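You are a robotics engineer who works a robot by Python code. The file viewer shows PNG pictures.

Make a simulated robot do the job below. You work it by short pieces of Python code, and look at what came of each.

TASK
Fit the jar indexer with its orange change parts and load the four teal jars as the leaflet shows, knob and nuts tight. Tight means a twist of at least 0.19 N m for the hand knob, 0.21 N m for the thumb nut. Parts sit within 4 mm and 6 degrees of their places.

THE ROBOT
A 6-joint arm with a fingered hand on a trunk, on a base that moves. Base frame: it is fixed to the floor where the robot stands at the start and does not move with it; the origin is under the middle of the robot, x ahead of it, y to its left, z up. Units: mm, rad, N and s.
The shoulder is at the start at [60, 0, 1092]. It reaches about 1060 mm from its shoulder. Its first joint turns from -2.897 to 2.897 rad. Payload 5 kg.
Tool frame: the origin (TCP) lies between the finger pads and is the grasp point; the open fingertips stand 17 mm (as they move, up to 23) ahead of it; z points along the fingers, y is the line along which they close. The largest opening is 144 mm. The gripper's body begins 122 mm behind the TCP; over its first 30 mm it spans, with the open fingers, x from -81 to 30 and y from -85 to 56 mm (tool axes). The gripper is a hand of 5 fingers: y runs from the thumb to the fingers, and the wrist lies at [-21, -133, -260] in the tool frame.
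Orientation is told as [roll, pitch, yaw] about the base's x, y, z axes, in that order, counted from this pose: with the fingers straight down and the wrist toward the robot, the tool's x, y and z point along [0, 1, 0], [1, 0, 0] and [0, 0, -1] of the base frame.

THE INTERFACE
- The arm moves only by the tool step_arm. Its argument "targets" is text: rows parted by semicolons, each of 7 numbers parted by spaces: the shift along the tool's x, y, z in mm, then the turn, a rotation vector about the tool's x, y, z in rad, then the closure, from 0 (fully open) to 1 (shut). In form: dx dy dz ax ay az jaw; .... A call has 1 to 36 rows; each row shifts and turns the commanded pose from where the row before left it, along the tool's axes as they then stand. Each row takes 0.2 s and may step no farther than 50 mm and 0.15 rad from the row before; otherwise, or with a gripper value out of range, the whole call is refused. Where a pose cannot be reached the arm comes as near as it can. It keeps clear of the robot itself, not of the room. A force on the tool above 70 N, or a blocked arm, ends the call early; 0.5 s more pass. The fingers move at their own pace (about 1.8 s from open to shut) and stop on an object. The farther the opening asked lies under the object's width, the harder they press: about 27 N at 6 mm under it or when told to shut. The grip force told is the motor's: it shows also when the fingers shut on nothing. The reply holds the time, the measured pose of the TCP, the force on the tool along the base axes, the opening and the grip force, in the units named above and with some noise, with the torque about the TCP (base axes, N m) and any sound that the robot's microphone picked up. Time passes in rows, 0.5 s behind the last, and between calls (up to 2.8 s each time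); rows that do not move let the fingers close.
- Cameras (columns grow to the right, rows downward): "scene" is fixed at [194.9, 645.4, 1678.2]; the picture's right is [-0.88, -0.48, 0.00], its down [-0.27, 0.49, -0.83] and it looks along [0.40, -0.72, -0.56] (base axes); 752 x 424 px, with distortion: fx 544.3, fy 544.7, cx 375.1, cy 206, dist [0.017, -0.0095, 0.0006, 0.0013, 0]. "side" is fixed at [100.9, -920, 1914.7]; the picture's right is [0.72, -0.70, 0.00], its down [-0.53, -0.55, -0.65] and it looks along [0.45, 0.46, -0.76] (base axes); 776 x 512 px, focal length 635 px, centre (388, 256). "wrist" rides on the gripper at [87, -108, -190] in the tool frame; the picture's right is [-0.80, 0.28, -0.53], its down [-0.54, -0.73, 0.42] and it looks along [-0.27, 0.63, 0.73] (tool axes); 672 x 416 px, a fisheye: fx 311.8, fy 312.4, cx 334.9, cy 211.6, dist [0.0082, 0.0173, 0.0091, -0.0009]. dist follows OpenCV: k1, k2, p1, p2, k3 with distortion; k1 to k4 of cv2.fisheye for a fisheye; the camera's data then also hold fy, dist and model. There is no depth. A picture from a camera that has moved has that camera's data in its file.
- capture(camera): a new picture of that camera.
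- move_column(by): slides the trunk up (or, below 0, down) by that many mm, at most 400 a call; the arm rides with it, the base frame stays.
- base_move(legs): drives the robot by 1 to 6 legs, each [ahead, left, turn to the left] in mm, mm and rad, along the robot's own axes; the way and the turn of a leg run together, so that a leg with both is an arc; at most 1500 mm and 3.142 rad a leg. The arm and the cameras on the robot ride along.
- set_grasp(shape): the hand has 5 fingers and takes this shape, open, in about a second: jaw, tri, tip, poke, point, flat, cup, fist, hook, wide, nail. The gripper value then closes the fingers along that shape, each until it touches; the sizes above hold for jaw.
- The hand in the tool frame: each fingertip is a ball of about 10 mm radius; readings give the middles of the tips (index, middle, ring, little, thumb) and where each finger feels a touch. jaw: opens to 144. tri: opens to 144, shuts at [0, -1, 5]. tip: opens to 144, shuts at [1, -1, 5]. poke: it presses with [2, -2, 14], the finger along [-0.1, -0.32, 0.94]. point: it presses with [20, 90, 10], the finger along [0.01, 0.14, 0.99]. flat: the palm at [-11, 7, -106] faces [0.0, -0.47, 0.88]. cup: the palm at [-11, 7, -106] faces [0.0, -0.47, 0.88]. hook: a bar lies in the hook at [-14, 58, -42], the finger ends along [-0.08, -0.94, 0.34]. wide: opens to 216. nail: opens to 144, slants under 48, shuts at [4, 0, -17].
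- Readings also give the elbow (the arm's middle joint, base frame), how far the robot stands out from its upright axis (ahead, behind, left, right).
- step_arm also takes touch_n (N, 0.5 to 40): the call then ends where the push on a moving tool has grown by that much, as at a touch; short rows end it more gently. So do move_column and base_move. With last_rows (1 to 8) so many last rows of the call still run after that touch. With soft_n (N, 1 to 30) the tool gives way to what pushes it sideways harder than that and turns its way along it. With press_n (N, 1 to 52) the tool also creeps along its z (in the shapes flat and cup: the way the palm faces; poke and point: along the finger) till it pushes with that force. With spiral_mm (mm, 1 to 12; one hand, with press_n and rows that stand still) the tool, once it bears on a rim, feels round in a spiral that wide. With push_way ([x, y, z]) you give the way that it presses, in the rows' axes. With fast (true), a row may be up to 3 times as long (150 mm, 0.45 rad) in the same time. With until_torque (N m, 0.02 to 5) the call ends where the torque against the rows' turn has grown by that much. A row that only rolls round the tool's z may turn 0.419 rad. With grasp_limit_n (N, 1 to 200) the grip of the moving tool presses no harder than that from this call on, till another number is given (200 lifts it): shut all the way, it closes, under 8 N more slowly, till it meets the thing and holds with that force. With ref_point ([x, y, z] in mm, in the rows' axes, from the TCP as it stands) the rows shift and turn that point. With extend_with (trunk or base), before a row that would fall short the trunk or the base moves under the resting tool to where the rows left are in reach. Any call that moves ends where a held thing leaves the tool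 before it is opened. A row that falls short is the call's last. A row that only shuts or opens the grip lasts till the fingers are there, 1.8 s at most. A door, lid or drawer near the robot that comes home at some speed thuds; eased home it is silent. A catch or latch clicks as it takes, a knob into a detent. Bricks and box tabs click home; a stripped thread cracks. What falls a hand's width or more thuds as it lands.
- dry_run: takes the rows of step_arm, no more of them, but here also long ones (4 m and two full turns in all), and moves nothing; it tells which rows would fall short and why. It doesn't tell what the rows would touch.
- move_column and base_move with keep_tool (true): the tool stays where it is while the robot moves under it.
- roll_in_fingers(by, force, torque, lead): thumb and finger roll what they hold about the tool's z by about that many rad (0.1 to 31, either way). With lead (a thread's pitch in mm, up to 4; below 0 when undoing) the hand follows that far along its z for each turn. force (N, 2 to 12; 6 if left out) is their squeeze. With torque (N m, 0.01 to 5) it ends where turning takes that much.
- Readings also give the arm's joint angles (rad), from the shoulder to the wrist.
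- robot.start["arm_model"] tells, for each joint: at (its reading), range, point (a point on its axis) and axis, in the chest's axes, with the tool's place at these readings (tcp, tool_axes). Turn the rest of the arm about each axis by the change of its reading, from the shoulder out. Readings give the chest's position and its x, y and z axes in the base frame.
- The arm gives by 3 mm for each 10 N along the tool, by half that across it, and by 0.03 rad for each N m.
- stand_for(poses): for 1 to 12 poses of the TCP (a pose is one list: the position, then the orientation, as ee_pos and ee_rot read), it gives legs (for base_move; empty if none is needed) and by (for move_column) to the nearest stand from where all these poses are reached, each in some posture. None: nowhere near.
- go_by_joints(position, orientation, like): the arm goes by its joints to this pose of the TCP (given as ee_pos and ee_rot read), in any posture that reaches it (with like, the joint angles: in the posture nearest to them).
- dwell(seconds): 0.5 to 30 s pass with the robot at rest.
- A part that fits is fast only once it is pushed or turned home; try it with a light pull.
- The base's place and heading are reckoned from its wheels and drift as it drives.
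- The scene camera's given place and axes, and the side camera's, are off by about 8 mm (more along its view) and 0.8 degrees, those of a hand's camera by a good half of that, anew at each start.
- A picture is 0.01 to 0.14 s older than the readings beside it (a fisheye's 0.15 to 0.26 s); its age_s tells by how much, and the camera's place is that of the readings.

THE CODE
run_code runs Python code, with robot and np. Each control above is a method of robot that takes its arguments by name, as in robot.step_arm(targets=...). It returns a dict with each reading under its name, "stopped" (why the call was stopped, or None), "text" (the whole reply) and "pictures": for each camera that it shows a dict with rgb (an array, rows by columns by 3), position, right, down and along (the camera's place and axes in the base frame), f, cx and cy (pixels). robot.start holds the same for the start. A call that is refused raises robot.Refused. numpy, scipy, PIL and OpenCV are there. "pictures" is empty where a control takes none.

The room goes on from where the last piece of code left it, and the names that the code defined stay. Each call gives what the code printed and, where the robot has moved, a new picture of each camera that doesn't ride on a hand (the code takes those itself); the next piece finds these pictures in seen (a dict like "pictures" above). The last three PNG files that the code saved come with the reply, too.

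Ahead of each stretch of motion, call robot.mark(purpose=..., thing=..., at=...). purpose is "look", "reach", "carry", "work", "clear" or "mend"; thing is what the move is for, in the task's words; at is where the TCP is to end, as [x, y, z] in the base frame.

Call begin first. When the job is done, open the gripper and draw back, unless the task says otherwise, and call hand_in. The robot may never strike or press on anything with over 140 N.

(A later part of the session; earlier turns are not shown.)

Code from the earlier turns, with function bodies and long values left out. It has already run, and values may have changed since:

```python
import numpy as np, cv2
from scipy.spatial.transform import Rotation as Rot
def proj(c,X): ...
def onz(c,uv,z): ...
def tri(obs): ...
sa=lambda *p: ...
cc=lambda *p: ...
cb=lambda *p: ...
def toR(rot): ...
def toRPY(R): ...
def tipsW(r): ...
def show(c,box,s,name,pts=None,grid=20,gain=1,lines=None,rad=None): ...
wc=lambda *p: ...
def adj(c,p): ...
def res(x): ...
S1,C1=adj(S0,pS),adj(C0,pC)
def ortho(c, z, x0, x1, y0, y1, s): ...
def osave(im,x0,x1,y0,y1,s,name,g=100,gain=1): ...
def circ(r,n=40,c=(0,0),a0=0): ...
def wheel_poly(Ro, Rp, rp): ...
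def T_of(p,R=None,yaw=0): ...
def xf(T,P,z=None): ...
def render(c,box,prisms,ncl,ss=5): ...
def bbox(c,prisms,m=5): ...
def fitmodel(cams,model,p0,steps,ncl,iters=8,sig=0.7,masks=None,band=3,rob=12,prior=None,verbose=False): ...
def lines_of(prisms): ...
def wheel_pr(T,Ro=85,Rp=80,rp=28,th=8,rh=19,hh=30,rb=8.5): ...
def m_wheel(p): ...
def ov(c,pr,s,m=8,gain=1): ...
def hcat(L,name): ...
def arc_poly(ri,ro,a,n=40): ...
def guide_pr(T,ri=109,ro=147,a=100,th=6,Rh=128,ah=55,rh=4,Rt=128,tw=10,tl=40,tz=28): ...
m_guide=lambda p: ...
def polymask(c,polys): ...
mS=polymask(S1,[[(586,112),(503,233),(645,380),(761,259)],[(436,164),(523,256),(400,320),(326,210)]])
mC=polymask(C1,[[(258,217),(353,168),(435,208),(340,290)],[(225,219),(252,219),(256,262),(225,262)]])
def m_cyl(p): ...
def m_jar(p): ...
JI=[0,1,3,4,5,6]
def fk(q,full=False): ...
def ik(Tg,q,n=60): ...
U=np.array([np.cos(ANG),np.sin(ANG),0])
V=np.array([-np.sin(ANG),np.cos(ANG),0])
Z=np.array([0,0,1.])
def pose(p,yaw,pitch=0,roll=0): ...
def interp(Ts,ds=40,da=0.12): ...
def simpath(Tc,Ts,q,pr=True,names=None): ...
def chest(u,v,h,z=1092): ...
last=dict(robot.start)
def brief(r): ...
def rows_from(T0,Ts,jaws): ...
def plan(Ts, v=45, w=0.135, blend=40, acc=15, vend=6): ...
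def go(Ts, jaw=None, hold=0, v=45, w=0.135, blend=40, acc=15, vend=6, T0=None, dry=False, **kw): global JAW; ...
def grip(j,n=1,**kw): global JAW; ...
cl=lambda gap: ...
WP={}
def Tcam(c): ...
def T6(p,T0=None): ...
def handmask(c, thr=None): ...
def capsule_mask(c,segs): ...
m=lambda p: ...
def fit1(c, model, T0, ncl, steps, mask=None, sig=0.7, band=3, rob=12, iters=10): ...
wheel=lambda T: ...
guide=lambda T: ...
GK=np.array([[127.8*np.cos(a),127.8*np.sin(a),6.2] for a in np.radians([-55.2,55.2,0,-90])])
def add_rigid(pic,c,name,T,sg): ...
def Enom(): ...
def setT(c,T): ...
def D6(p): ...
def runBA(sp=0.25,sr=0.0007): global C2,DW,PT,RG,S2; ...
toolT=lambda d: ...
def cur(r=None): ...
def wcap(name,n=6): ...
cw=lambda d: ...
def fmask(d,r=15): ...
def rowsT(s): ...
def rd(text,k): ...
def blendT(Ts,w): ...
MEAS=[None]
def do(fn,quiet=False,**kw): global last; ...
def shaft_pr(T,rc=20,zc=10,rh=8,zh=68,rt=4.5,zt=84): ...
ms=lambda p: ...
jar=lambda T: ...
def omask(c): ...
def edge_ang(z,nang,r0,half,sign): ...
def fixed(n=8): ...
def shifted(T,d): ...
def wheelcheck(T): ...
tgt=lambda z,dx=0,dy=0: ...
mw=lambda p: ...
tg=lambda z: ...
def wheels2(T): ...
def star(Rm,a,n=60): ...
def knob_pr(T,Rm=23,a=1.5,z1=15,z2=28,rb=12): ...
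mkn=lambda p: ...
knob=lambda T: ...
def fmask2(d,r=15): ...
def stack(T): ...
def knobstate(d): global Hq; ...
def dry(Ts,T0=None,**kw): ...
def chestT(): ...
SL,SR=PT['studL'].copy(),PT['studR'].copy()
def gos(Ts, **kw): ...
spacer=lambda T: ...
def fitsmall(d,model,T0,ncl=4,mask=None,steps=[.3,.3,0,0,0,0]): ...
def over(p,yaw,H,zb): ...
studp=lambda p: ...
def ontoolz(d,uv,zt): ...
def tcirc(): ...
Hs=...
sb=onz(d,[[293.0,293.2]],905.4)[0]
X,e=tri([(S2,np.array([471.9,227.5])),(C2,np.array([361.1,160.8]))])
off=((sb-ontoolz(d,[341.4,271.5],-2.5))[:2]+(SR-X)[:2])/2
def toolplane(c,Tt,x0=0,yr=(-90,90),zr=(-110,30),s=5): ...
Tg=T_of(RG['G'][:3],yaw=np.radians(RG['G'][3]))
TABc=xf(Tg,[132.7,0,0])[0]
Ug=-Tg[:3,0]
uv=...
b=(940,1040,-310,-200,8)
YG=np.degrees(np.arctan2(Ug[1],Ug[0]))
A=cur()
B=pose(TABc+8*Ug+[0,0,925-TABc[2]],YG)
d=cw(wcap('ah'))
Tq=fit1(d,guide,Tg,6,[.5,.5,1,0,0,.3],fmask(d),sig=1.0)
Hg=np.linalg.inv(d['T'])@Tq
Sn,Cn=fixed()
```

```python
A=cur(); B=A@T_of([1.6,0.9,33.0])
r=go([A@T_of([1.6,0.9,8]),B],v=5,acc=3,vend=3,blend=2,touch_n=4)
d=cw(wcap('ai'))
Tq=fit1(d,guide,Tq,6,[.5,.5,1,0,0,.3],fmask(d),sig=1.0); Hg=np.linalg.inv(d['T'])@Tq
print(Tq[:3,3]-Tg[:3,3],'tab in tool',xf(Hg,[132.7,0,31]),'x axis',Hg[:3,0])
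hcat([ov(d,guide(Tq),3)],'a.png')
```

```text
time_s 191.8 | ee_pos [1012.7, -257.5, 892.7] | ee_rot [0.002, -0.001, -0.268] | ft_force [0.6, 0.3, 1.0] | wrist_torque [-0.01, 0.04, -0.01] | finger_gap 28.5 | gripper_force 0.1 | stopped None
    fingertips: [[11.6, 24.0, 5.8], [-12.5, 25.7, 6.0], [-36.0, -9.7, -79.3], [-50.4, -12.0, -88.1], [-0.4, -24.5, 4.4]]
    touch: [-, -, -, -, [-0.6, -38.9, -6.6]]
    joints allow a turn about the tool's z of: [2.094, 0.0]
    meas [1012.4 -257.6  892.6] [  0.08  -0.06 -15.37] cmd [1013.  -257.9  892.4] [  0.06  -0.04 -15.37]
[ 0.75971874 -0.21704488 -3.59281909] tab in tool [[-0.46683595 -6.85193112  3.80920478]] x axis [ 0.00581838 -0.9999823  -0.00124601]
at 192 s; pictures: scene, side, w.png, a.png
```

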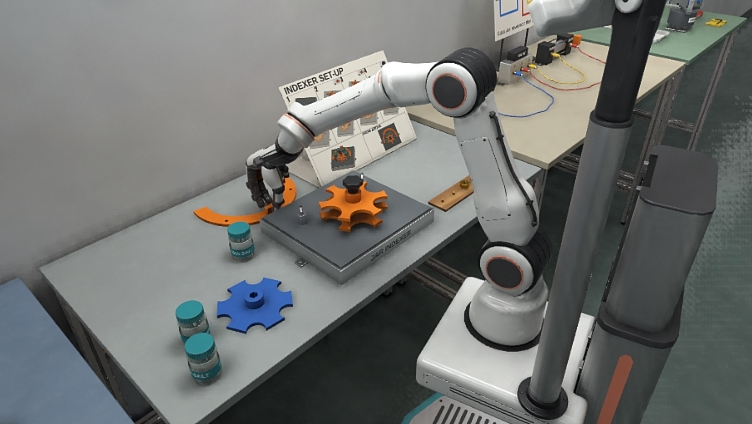

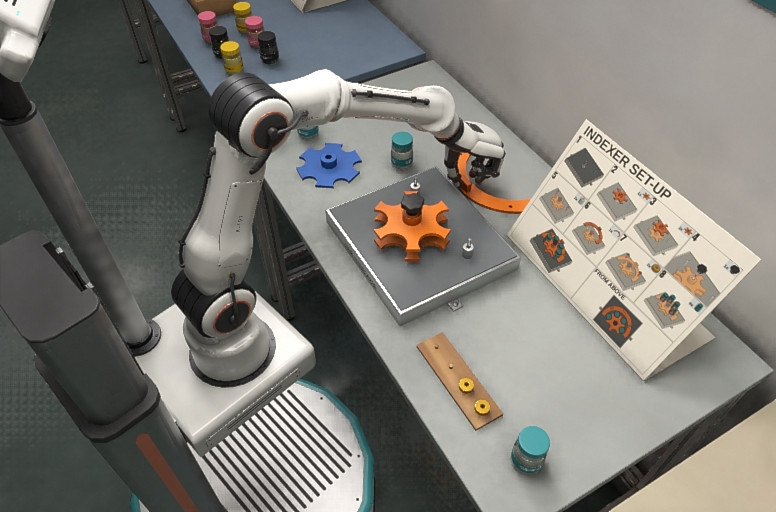

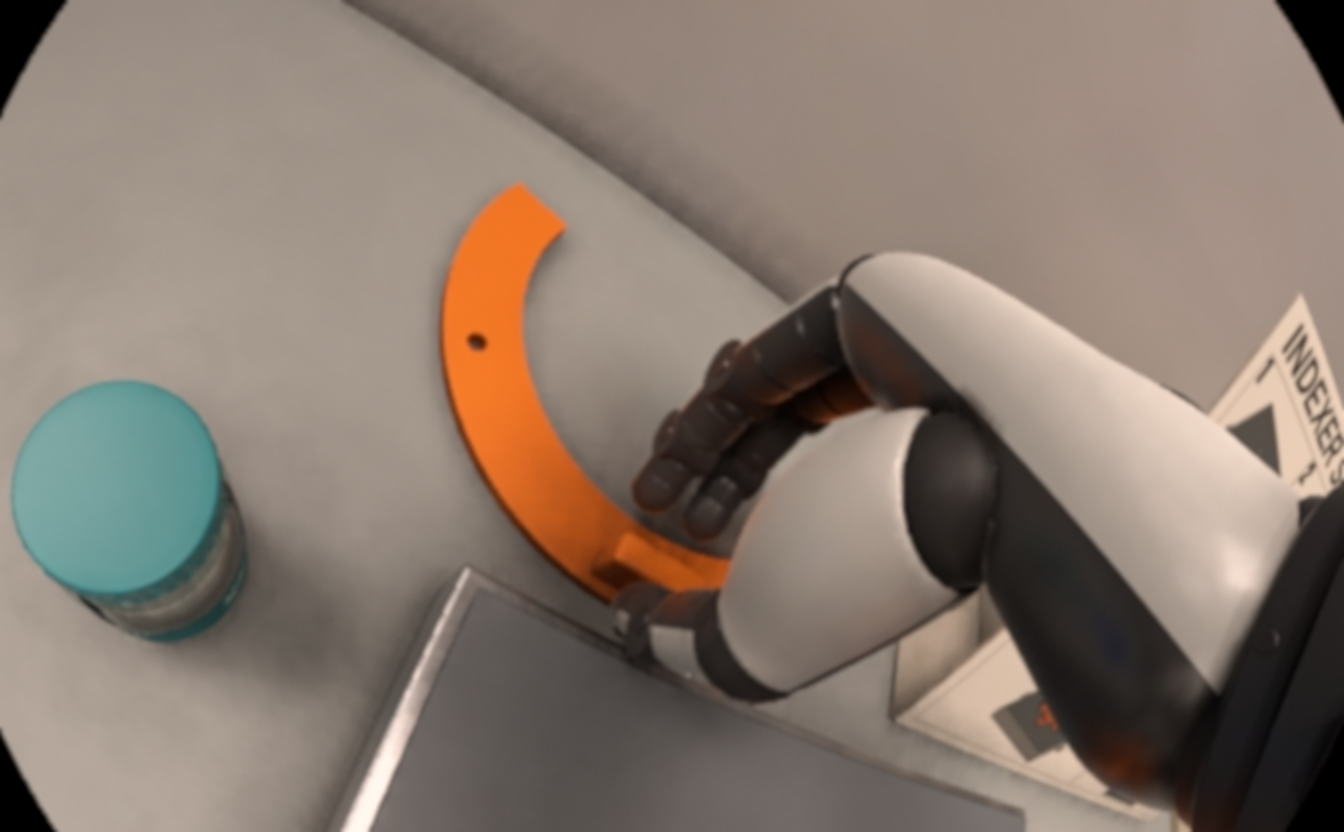

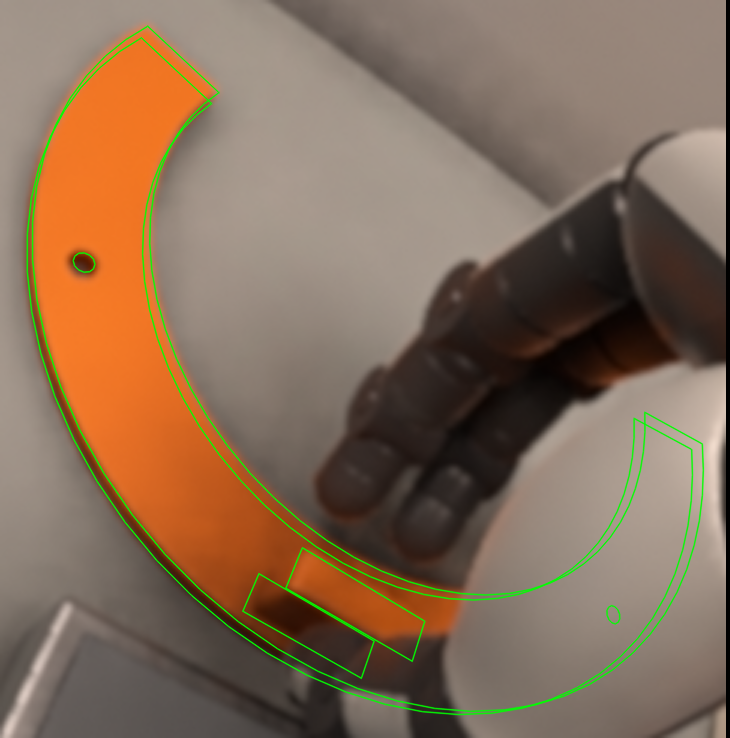

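```python
JAW=1.0
r=do('step_arm',targets='0 1.5 0.5 0 0 0 %.4f; 0 1 2 0 0 0 %.4f; 0 0.5 2.2 0 0 0 %.4f; 0 0 0 0 0 0 %.4f; 0 0 0 0 0 0 1; 0 0 0 0 0 0 1'%(cl(22),cl(19),cl(18),cl(18)))
d=cw(wcap('aj'))
Sn,Cn=fixed()
mg=lambda p:guide(T_of(p[:3],yaw=np.radians(p[3])))
p=fitmodel([Sn,Cn],mg,[*(Tg[:3,3]+10*Ug),RG['G'][3]],[.5,.5,0,.3],6,iters=12,masks=[mS&omask(Sn),mC&omask(Cn)]); print(p-RG['G'])
Tgf=T_of(p[:3],yaw=np.radians(p[3])); Hg=np.linalg.inv(cur())@Tgf; print('tab in tool',xf(Hg,[132.7,0,31]),'x axis',Hg[:3,0])
hcat([ov(d,guide(d['T']@Hg),3),ov(Sn,guide(Tgf),5),ov(Cn,guide(Tgf),5)],'a.png')
```

```text
time_s 193.3 | ee_pos [1016.0, -259.8, 890.0] | ee_rot [0.004, -0.006, -0.27] | ft_force [0.1, 0.1, 3.6] | wrist_torque [-0.01, -0.1, -0.05] | finger_gap 17.7 | gripper_force 26.7 | stopped None
    mean force: [0.28, 0.02, 2.77]
    fingertips: [[11.9, 16.6, 5.6], [-12.3, 16.6, 4.8], [-35.3, -8.3, -92.0], [-51.8, -7.8, -99.5], [0.9, -12.7, 2.3]]
    touch: [[12.3, 9.4, 4.8], [-13.1, 9.4, 4.4], -, -, [0.8, -5.0, 1.9]]
    joints allow a turn about the tool's z of: [2.094, 0.0]
    meas [1016.  -259.   890.1] [  0.17  -0.34 -15.45] cmd [1015.9 -258.7  888.3] [  0.09  -0.11 -15.39]
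[13.16607263 -3.81959307  0.         -0.16003702]
tab in tool [[-1.0743501   2.05852797 -4.03504548]] x axis [ 0.00246475 -0.99999505 -0.00195379]
at 193 s; pictures: scene, side, w.png, a.png
```

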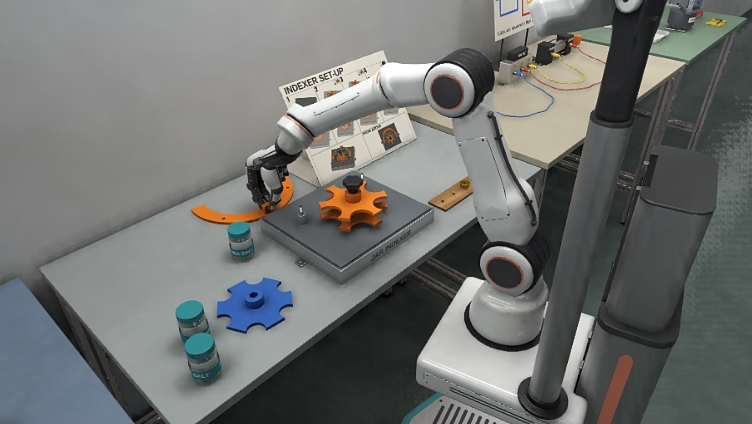

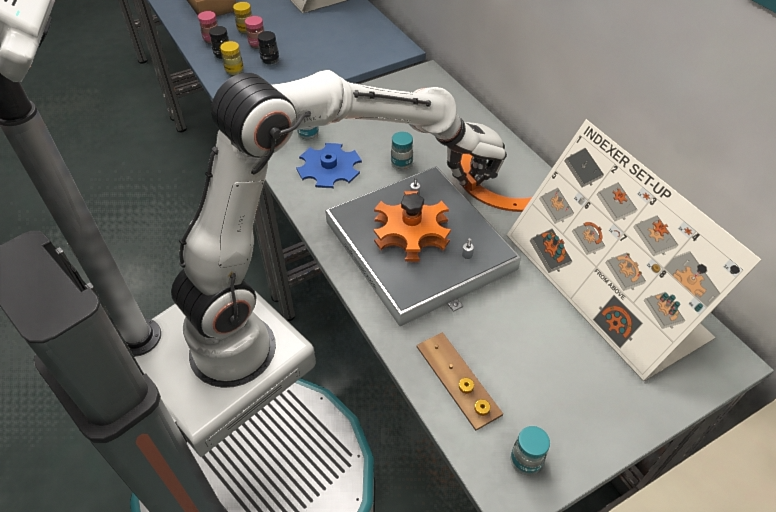

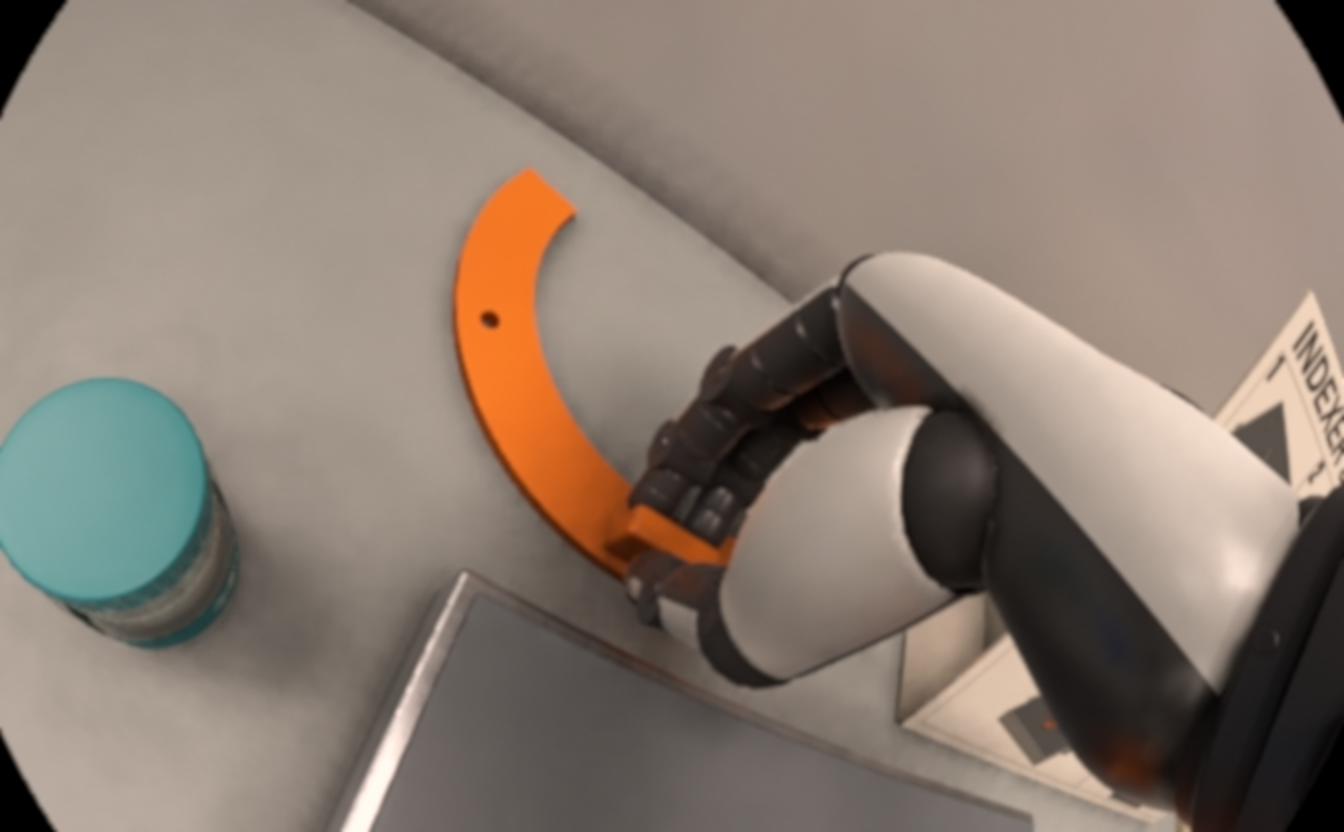

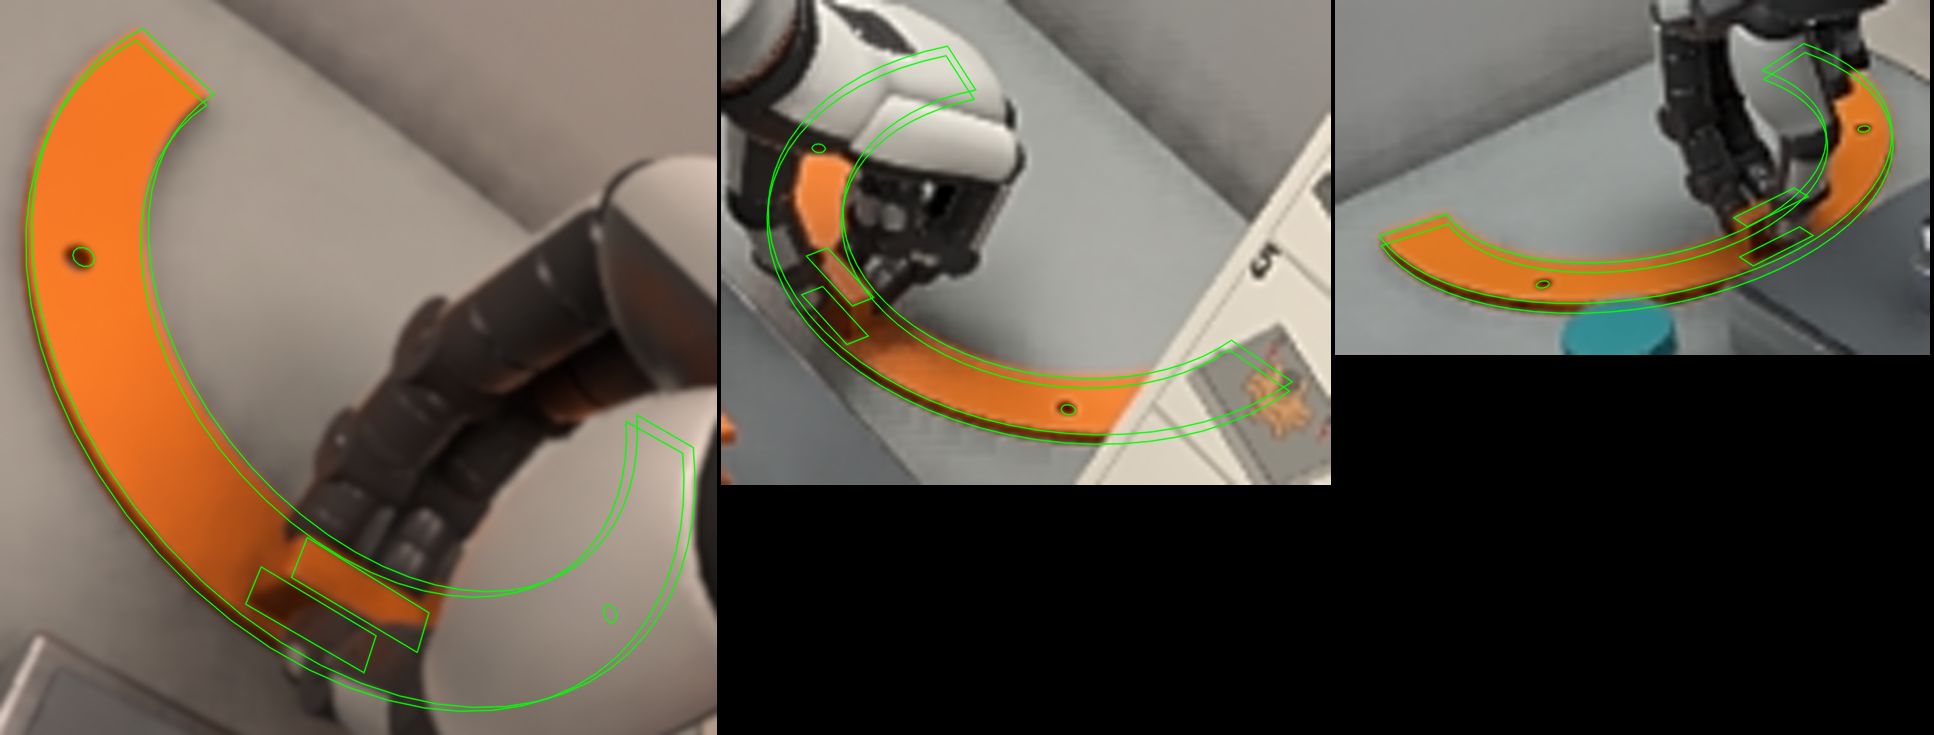

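```python
robot.mark(purpose='carry',thing='orange guide',at=[910,-332,960])
A=cur()
r=go([shifted(A,[0,0,45])],v=15,acc=5,vend=5,hold=1)
def guidepose(T0,name='a.png',cams='SCW',it=14,mSC=(None,None)):
    Sn,Cn=fixed(); d=cw(wcap('tmp'))
    piv=xf(T0,[132.7,0,25])[0]
    mk=lambda p:T_of(piv+p[:3],Rot.from_rotvec(np.radians(p[3:6])).as_matrix())@T_of(-piv)@T0
    ms=[omask(Sn)&(True if mSC[0] is None else mSC[0]),omask(Cn)&(True if mSC[1] is None else mSC[1])]
    p=fitmodel([Sn,Cn],lambda p:guide(mk(p)),np.zeros(6),[.5,.5,.5,.3,.3,.2],6,iters=it,masks=ms,band=4); Tf=mk(p)
    Tw_=fit1(d,guide,d['T']@np.linalg.inv(cur())@Tf,6,[.5,.5,1,.4,.4,.3],fmask(d),sig=1.0,band=4,iters=it); Tw2=cur()@np.linalg.inv(d['T'])@Tw_
    for n_,T in(('fixed',Tf),('wrist',Tw2)): print(n_,'tab in tool',xf(np.linalg.inv(cur())@T,[132.7,0,31])[0].round(1),'rpy',np.degrees(Rot.from_matrix(T[:3,:3]).as_euler('xyz')).round(2),'holes',xf(T,GK[:2]).round(1).tolist())
    hcat([ov(d,guide(Tw_),3),ov(Sn,guide(Tf),5),ov(Cn,guide(Tf),5)],name); return Tf,Tw2
Tf,Tw2=guidepose(cur()@Hg,mSC=(polymask(S1,[[(586,112),(503,233),(645,380),(761,259)]]),None))
```

```text
time_s 195.0 | ee_pos [1017.4, -258.6, 934.4] | ee_rot [0.001, 0.002, -0.269] | ft_force [-0.7, -0.7, -1.8] | wrist_torque [0.03, 0.07, 0.02] | finger_gap 16.3 | gripper_force 26.7 | stopped None
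    fingertips: [[12.1, 16.7, 5.7], [-12.3, 16.6, 4.8], [-35.2, -5.6, -93.5], [-52.3, -8.0, -100.2], [1.3, -11.9, 2.2]]
    touch: [[11.6, 10.3, 3.6], [-13.0, 9.9, 3.7], -, -, [0.9, -4.1, 2.9]]
    joints allow a turn about the tool's z of: [1.92, 0.0]
    meas [1016.2 -258.9  934.4] [  0.13   0.09 -15.43] cmd [1016.  -258.8  933.6] [  0.1   -0.06 -15.4 ]
fixed tab in tool [-1.6  2.4 -2.1] rpy [ -0.42  -5.58 164.95] holes [[1100.4, -174.2, 905.9], [1045.7, -376.9, 904.4]]
wrist tab in tool [-1.1  1.8 -3.3] rpy [ -0.65  -6.01 164.72] holes [[1100.1, -173.8, 907.1], [1044.6, -376.2, 904.8]]
at 195 s; pictures: scene, side, w.png, a.png
```

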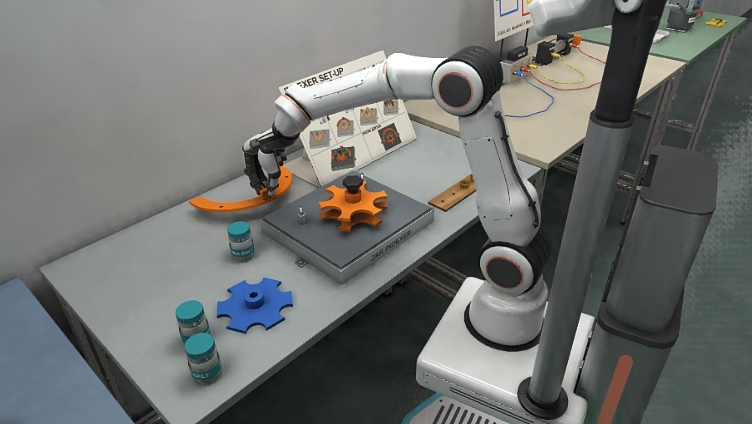

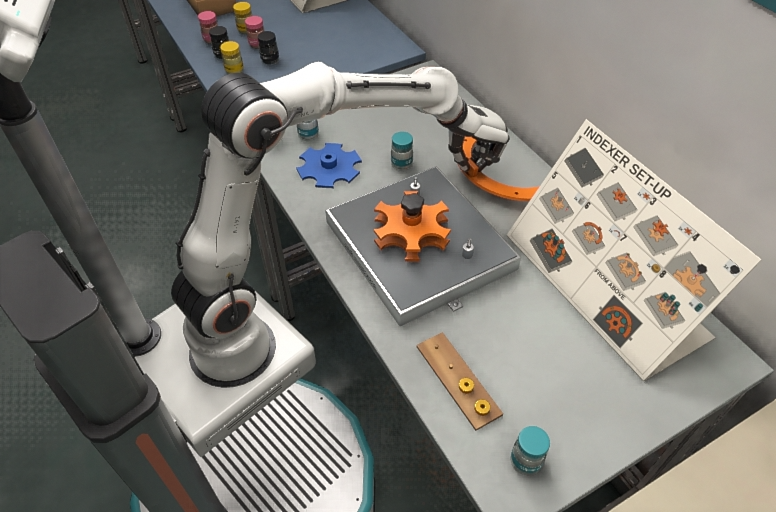

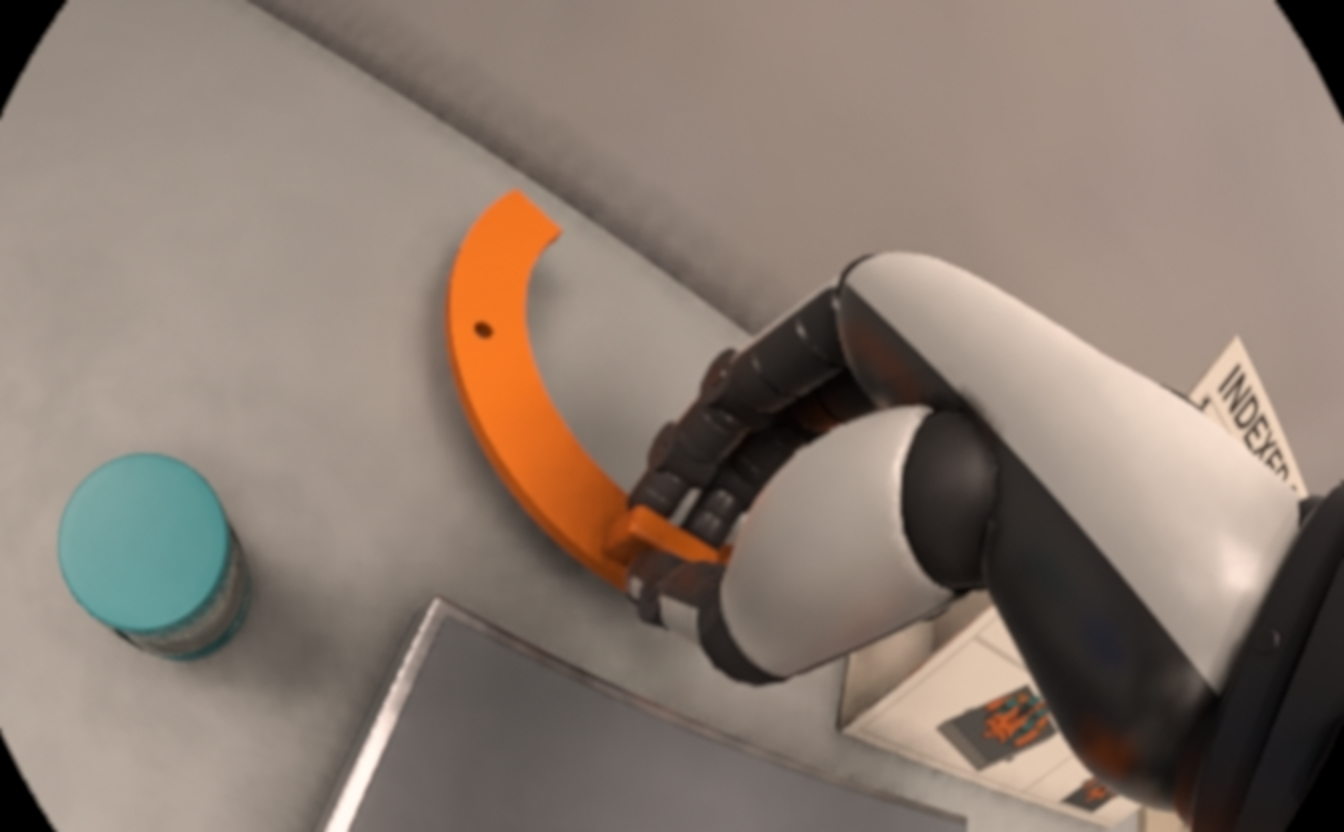

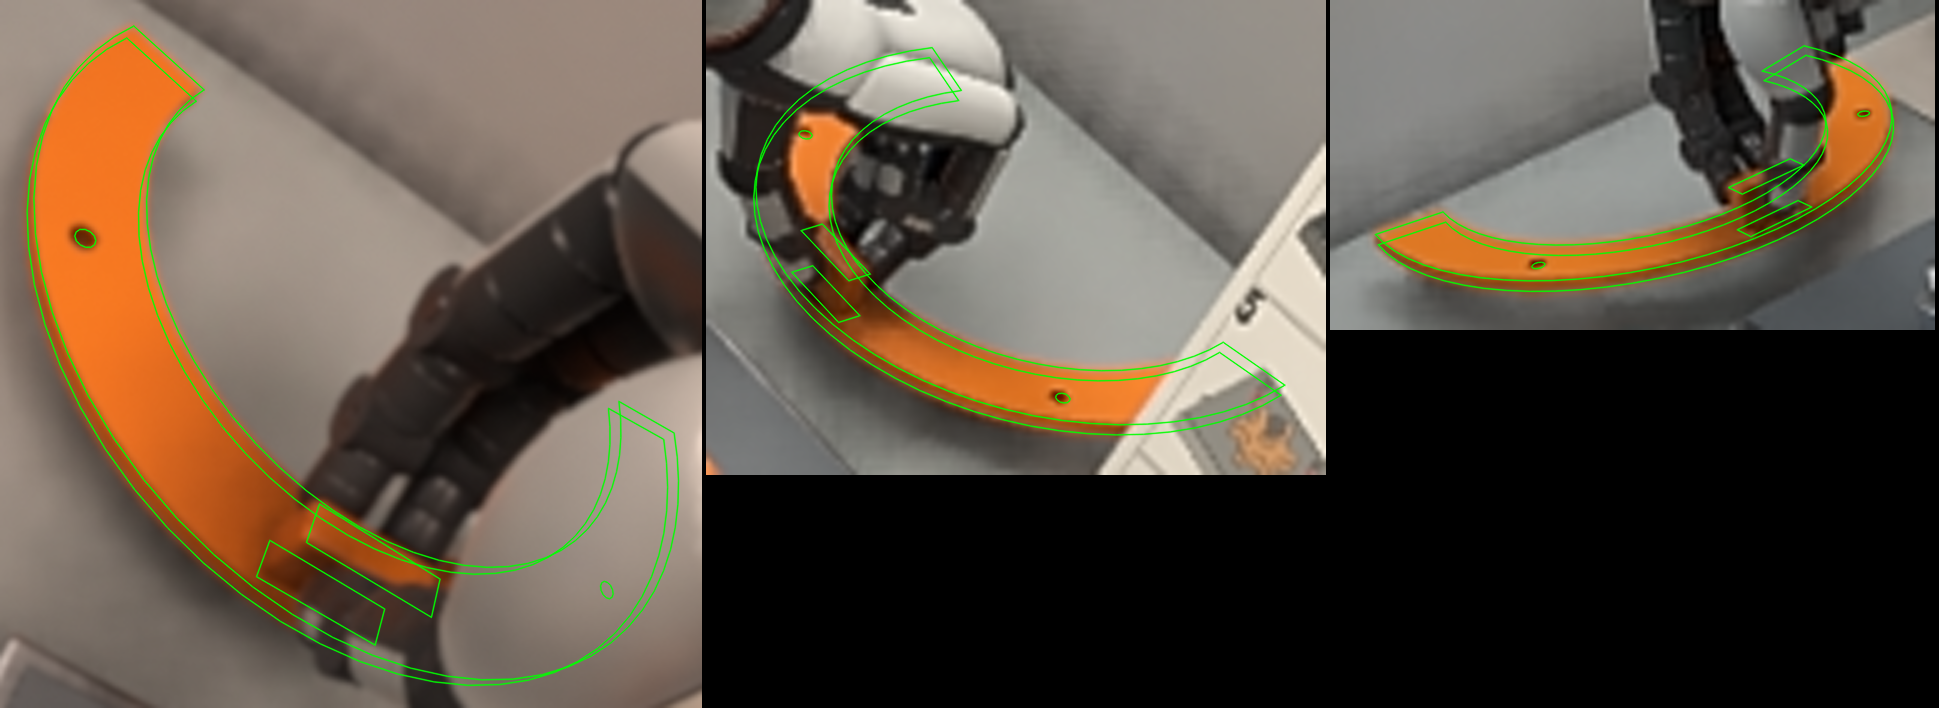

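```python
Hg=np.linalg.inv(cur())@blendT([Tf,Tw2],[2,1])
STc=(SL+SR)/2; YI=np.degrees(np.arctan2(*(SL-SR)[1::-1]))-90; print(YI,np.linalg.norm(SL-SR))
HM=GK[:2].mean(0)
def gtarget(zb,yaw=None,d=(0,0)):
    T=T_of([0,0,zb],yaw=np.radians(YI if yaw is None else yaw)); T[:2,3]=STc[:2]+d-(T[:3,:3]@HM)[:2]; return T
print(gtarget(931)[:3,3])
def gcom(u,v,zb,yaw):
    T=T_of([0,0,0],yaw=np.radians(yaw)); T[:3,3]=u*U+v*V+zb*Z-T[:3,:3]@[66,0,0]; return T
Hi=np.linalg.inv(Hg)
def swing(): return [gcom(985,-5,1055,160)@Hi,gcom(915,-35,1045,115)@Hi,gcom(885,-70,1040,50)@Hi,gtarget(1035)@Hi,gtarget(962)@Hi]
leafP=np.array([PT['leafTL'],PT['leafTR'],PT['leaf'],PT['leafTL']+PT['leaf']-PT['leafTR']]); print([(round(p@U),round(p@V),round(p[2])) for p in leafP])
gl=np.array([leafP[3]+a*(leafP[0]-leafP[3])+b*(leafP[2]-leafP[3]) for a in np.linspace(0,1,30) for b in np.linspace(0,1,40)])
gp=np.c_[arc_poly(106,144,np.radians(102),20),np.zeros(40)]
for dz in(150,175):
    Tc=chestT(); Tc[2,3]+=dz; A=shifted(cur(),[0,0,dz]); print('dz',dz)
    simpath(Tc,[A]+swing()+[gtarget(931)@Hi],np.array(last['joint angles']))
    P,si=plan([A]+swing(),v=30,w=0.12,blend=[50,50,50,25],acc=8,vend=4)
    print(len(P),'leaflet clearance',min(np.linalg.norm(xf(T@Hg,gp)[:,None]-gl[None],axis=2).min() for T in P).round(),'knob',min(np.linalg.norm(xf(T@Hg,gp)-[783,-299,1000],axis=1).min() for T in P).round())
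```

```text
-14.437130045559044 209.52525016139
[ 781.74747442 -299.43518468  931.        ]
[(1186, -166, 1126), (1187, -586, 1126), (1039, -585, 865), (1037, -166, 865)]
dz 150
0 err 0.0 smin 0.18 dq 0.16 [-0.06 -0.12  2.22 -0.85  0.5   0.86] elbow [ 360. -215. 1505.]
1 err 0.1 smin 0.22 dq 0.20 [-0.35  0.05  2.06 -1.22  1.34  1.54] elbow [ 417. -195. 1500.]
2 err 0.0 smin 0.26 dq 0.10 [-0.17  0.56  1.38 -1.27  2.26  1.67] elbow [ 581. -175. 1426.]
3 err 943.3 smin 0.06 dq 4.54 [-0.53  2.06  0.03 -2.43  2.46 -3.  ] elbow [614. -64. 948.]
4 err 915.1 smin 0.06 dq 0.02 [-0.53  2.06  0.03 -2.45  2.5  -3.  ] elbow [615. -66. 948.]
5 err 868.5 smin 0.06 dq 0.02 [-0.52  2.06  0.03 -2.46  2.53 -3.  ] elbow [616. -67. 948.]
36 leaflet clearance 21.0 knob 44.0
dz 175
0 err 0.1 smin 0.16 dq 0.21 [-0.06 -0.08  2.25 -0.95  0.45  0.99] elbow [ 373. -214. 1529.]
1 err 0.1 smin 0.20 dq 0.18 [-0.35  0.09  2.09 -1.23  1.29  1.61] elbow [ 428. -190. 1522.]
2 err 0.0 smin 0.27 dq 0.09 [-0.17  0.59  1.4  -1.22  2.18  1.74] elbow [ 587. -174. 1446.]
3 err 920.6 smin 0.06 dq 4.69 [-0.53  2.06  0.03 -2.43  2.46 -3.  ] elbow [616. -67. 973.]
4 err 895.8 smin 0.06 dq 0.04 [-0.52  2.06  0.03 -2.46  2.52 -3.  ] elbow [616. -67. 973.]
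5 err 853.9 smin 0.06 dq 0.03 [-0.52  2.06  0.03 -2.47  2.55 -3.  ] elbow [616. -68. 973.]
36 leaflet clearance 23.0 knob 44.0
at 195 s; pictures: none, as the robot has not moved
```

```python
for dz in(150,178):
    Tc=chestT(); Tc[2,3]+=dz; Ti=np.linalg.inv(Tc); print('dz',dz)
    for du,zb in[(0,931),(0,960),(0,980),(-20,990),(-30,1010),(-60,1030),(-90,1035)]:
        T=shifted(gtarget(zb),du*U)@Hi; q,ep,er,s=ik(Ti@T,[0.19,0.87,0,1.1,-0.79,2.29,2.37],200); print(du,zb,'err %.1f %.3f smin %.2f'%(ep,er,s),q[JI].round(2))
print(last['trunk travel left (down, up)'])
```

```text
dz 150
0 931 err 0.0 0.000 smin 0.12 [ 0.2   1.01  0.89 -1.03  2.62  2.12]
0 960 err 0.0 0.000 smin 0.09 [ 0.2   0.99  0.86 -1.15  2.76  2.  ]
0 980 err 11.5 0.050 smin 0.07 [ 0.2   0.97  0.84 -1.29  2.86  1.86]
-20 990 err 0.0 0.000 smin 0.11 [ 0.2   0.88  0.98 -1.13  2.74  2.02]
-30 1010 err 0.0 0.000 smin 0.11 [ 0.2   0.83  1.02 -1.16  2.77  1.99]
-60 1030 err 0.0 0.000 smin 0.15 [ 0.19  0.71  1.17 -1.07  2.68  2.08]
-90 1035 err 0.0 0.000 smin 0.20 [ 0.19  0.61  1.32 -0.97  2.56  2.18]
dz 178
0 931 err 0.0 0.000 smin 0.14 [ 0.2   1.05  0.9  -0.95  2.52  2.2 ]
0 960 err 0.0 0.000 smin 0.12 [ 0.2   1.01  0.89 -1.04  2.63  2.11]
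0 980 err 0.0 0.000 smin 0.10 [ 0.2   0.99  0.87 -1.12  2.72  2.04]
-20 990 err 0.0 0.000 smin 0.14 [ 0.2   0.9   1.01 -1.01  2.6   2.14]
-30 1010 err 0.0 0.000 smin 0.15 [ 0.2   0.85  1.05 -1.03  2.62  2.12]
-60 1030 err 0.0 0.000 smin 0.19 [ 0.19  0.73  1.21 -0.97  2.54  2.19]
-90 1035 err 0.0 0.000 smin 0.23 [ 0.19  0.63  1.35 -0.89  2.44  2.26]
[-409.0, 181.0]
at 195 s; pictures: none, as the robot has not moved
```

```python
r=do('move_column',by=176)
Tf,Tw2=guidepose(cur()@Hg,mSC=(polymask(S1,[[(586,112),(503,233),(645,380),(761,259)]]),None))
Hg=np.linalg.inv(cur())@blendT([Tf,Tw2],[1,1]); Hi=np.linalg.inv(Hg)
def swing(): return [gcom(985,20,1060,162)@Hi,gcom(905,-20,1048,115)@Hi,gcom(850,-65,1042,50)@Hi,shifted(gtarget(1038),-65*U)@Hi,shifted(gtarget(1012),-25*U)@Hi,gtarget(964)@Hi]
kw=dict(v=32,w=0.125,blend=[50,50,50,25,20],acc=8,vend=4)
P,si=plan([cur()]+swing(),**kw)
print(len(P),'leaflet clearance',[int(np.linalg.norm(xf(T@Hg,gp)[:,None]-gl[None],axis=2).min()) for T in P],'knob',min(np.linalg.norm(xf(T@Hg,gp)-[783,-299,1000],axis=1).min() for T in P).round())
simpath(chestT(),[cur()]+swing()+[gtarget(931)@Hi],np.array(last['joint angles']))
print(dry(P[1::2]+[P[-1],gtarget(931)@Hi]))
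```

```text
time_s 197.7 | ee_pos [1015.7, -257.4, 1109.3] | ee_rot [0.001, 0.0, -0.269] | ft_force [-0.3, -0.2, -1.2] | wrist_torque [0.02, 0.06, 0.03] | finger_gap 16.9 | gripper_force 27.3 | stopped None
    fingertips: [[12.2, 16.1, 5.5], [-12.4, 17.3, 4.0], [-35.2, -5.6, -93.5], [-52.3, -8.0, -100.2], [1.3, -11.9, 2.2]]
    touch: [[11.7, 9.6, 4.1], [-12.2, 9.8, 3.5], -, -, [0.8, -4.7, 2.6]]
    meas [1015.6 -257.2 1109.3] [  0.13  -0.05 -15.4 ] cmd [1015.6 -257.2 1109.3] [  0.13  -0.05 -15.4 ]
fixed tab in tool [-2.5  2.2 -1.5] rpy [ -0.41  -5.67 165.39] holes [[1098.8, -173.0, 1080.9], [1045.7, -376.0, 1079.5]]
wrist tab in tool [-0.5  2.3 -2.3] rpy [ -0.39  -5.77 164.81] holes [[1100.2, -171.8, 1081.6], [1045.1, -374.3, 1080.2]]
36 leaflet clearance [30, 30, 32, 37, 54, 76, 97, 121, 143, 165, 189, 172, 155, 132, 113, 102, 101, 110, 121, 134, 145, 155, 166, 175, 182, 190, 195, 199, 202, 203, 196, 165, 141, 125, 115, 112] knob 48.0
0 err 0.1 smin 0.17 dq 0.20 [-0.1  -0.08  2.23 -0.93  0.47  0.97] elbow [ 375. -213. 1528.]
1 err 0.1 smin 0.21 dq 0.19 [-0.39  0.08  2.09 -1.22  1.33  1.61] elbow [ 426. -188. 1522.]
2 err 0.0 smin 0.30 dq 0.09 [-0.21  0.5   1.53 -1.17  2.15  1.81] elbow [ 563. -172. 1464.]
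3 err 0.0 smin 0.18 dq 0.07 [ 0.2   0.7   1.22 -0.99  2.58  2.17] elbow [ 616. -263. 1417.]
4 err 0.1 smin 0.13 dq 0.11 [ 0.2   0.86  1.01 -1.09  2.69  2.07] elbow [ 651. -271. 1373.]
5 err 0.1 smin 0.11 dq 0.08 [ 0.2   1.01  0.88 -1.07  2.67  2.09] elbow [ 676. -277. 1328.]
6 err 0.1 smin 0.14 dq 0.13 [ 0.2   1.04  0.9  -0.96  2.54  2.19] elbow [ 681. -278. 1317.]
every row is in reach
fingertips at the last pose, as now bent (base frame): [[893.0, -343.0, 957.0], [899.0, -319.0, 958.0], [936.0, -305.0, 1052.0], [943.0, -290.0, 1059.0], [923.0, -339.0, 957.0]]
at 198 s; pictures: scene, side, w.png
```

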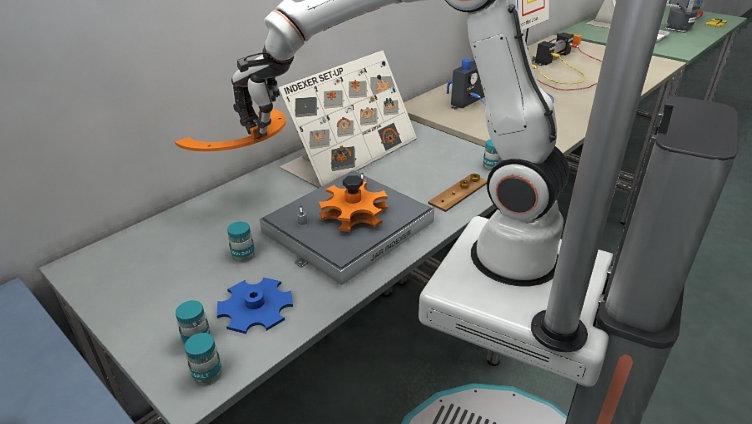

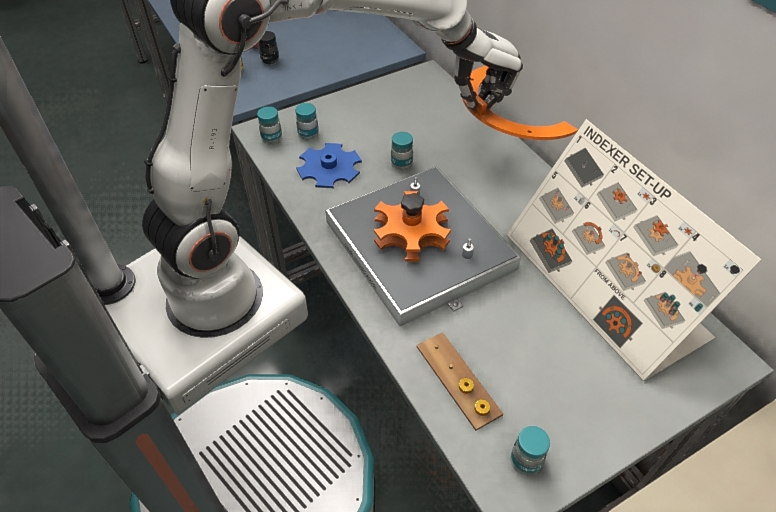

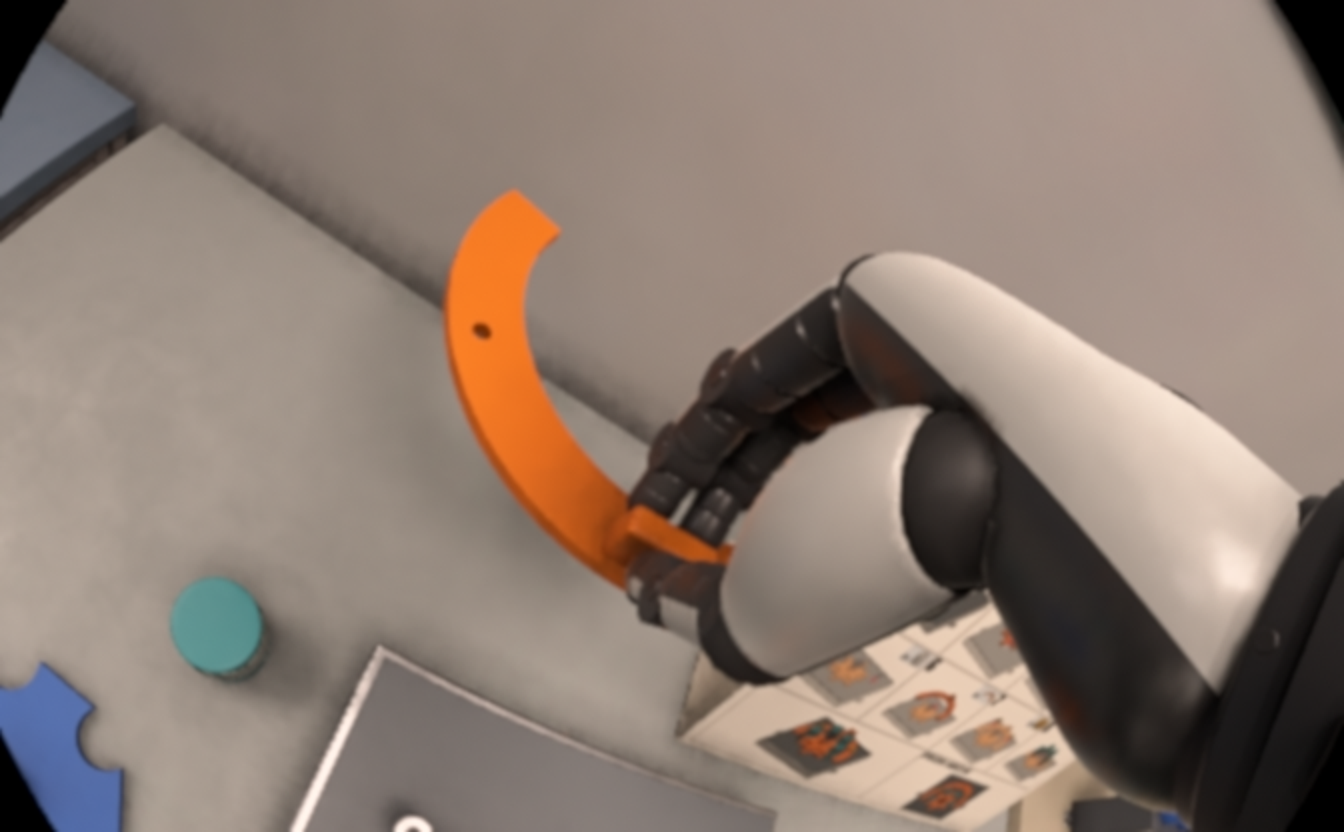

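```python
r=go(swing(),**kw)
Tf,Tw2=guidepose(cur()@Hg,name='b.png')
print('studs',SL,SR)
```

```text
time_s 205.4 | ee_pos [912.8, -336.7, 993.2] | ee_rot [-0.007, -0.103, 2.879] | ft_force [-0.1, -0.4, -1.6] | wrist_torque [-0.03, -0.06, -0.01] | finger_gap 16.5 | gripper_force 27.0 | stopped None
    fingertips: [[12.2, 16.1, 5.5], [-11.7, 15.6, 3.9], [-35.2, -5.6, -93.5], [-52.3, -8.0, -100.2], [0.5, -13.6, 2.3]]
    touch: [[12.1, 9.4, 4.1], [-11.6, 9.1, 3.1], -, -, [1.0, -4.9, 3.4]]
    joints allow a turn about the tool's z of: [0.698, -2.967]
    meas [ 912.1 -336.9  993.2] [ -0.39  -5.87 164.99] cmd [ 911.9 -335.1  993. ] [ -0.26  -5.8  165.07]
fixed tab in tool [ 1.3  1.6 -2.3] rpy [  0.21  -0.08 -14.82] holes [[825.7, -422.1, 970.1], [879.4, -219.2, 970.9]]
wrist tab in tool [ 0.3  0.8 -5.2] rpy [  0.76  -0.29 -14.93] holes [[827.0, -421.0, 971.7], [881.0, -218.3, 974.5]]
studs [ 878.50060034 -216.16529533  952.82994544] [ 826.26228528 -419.07411423  952.81958108]
at 205 s; pictures: scene, side, w.png
```

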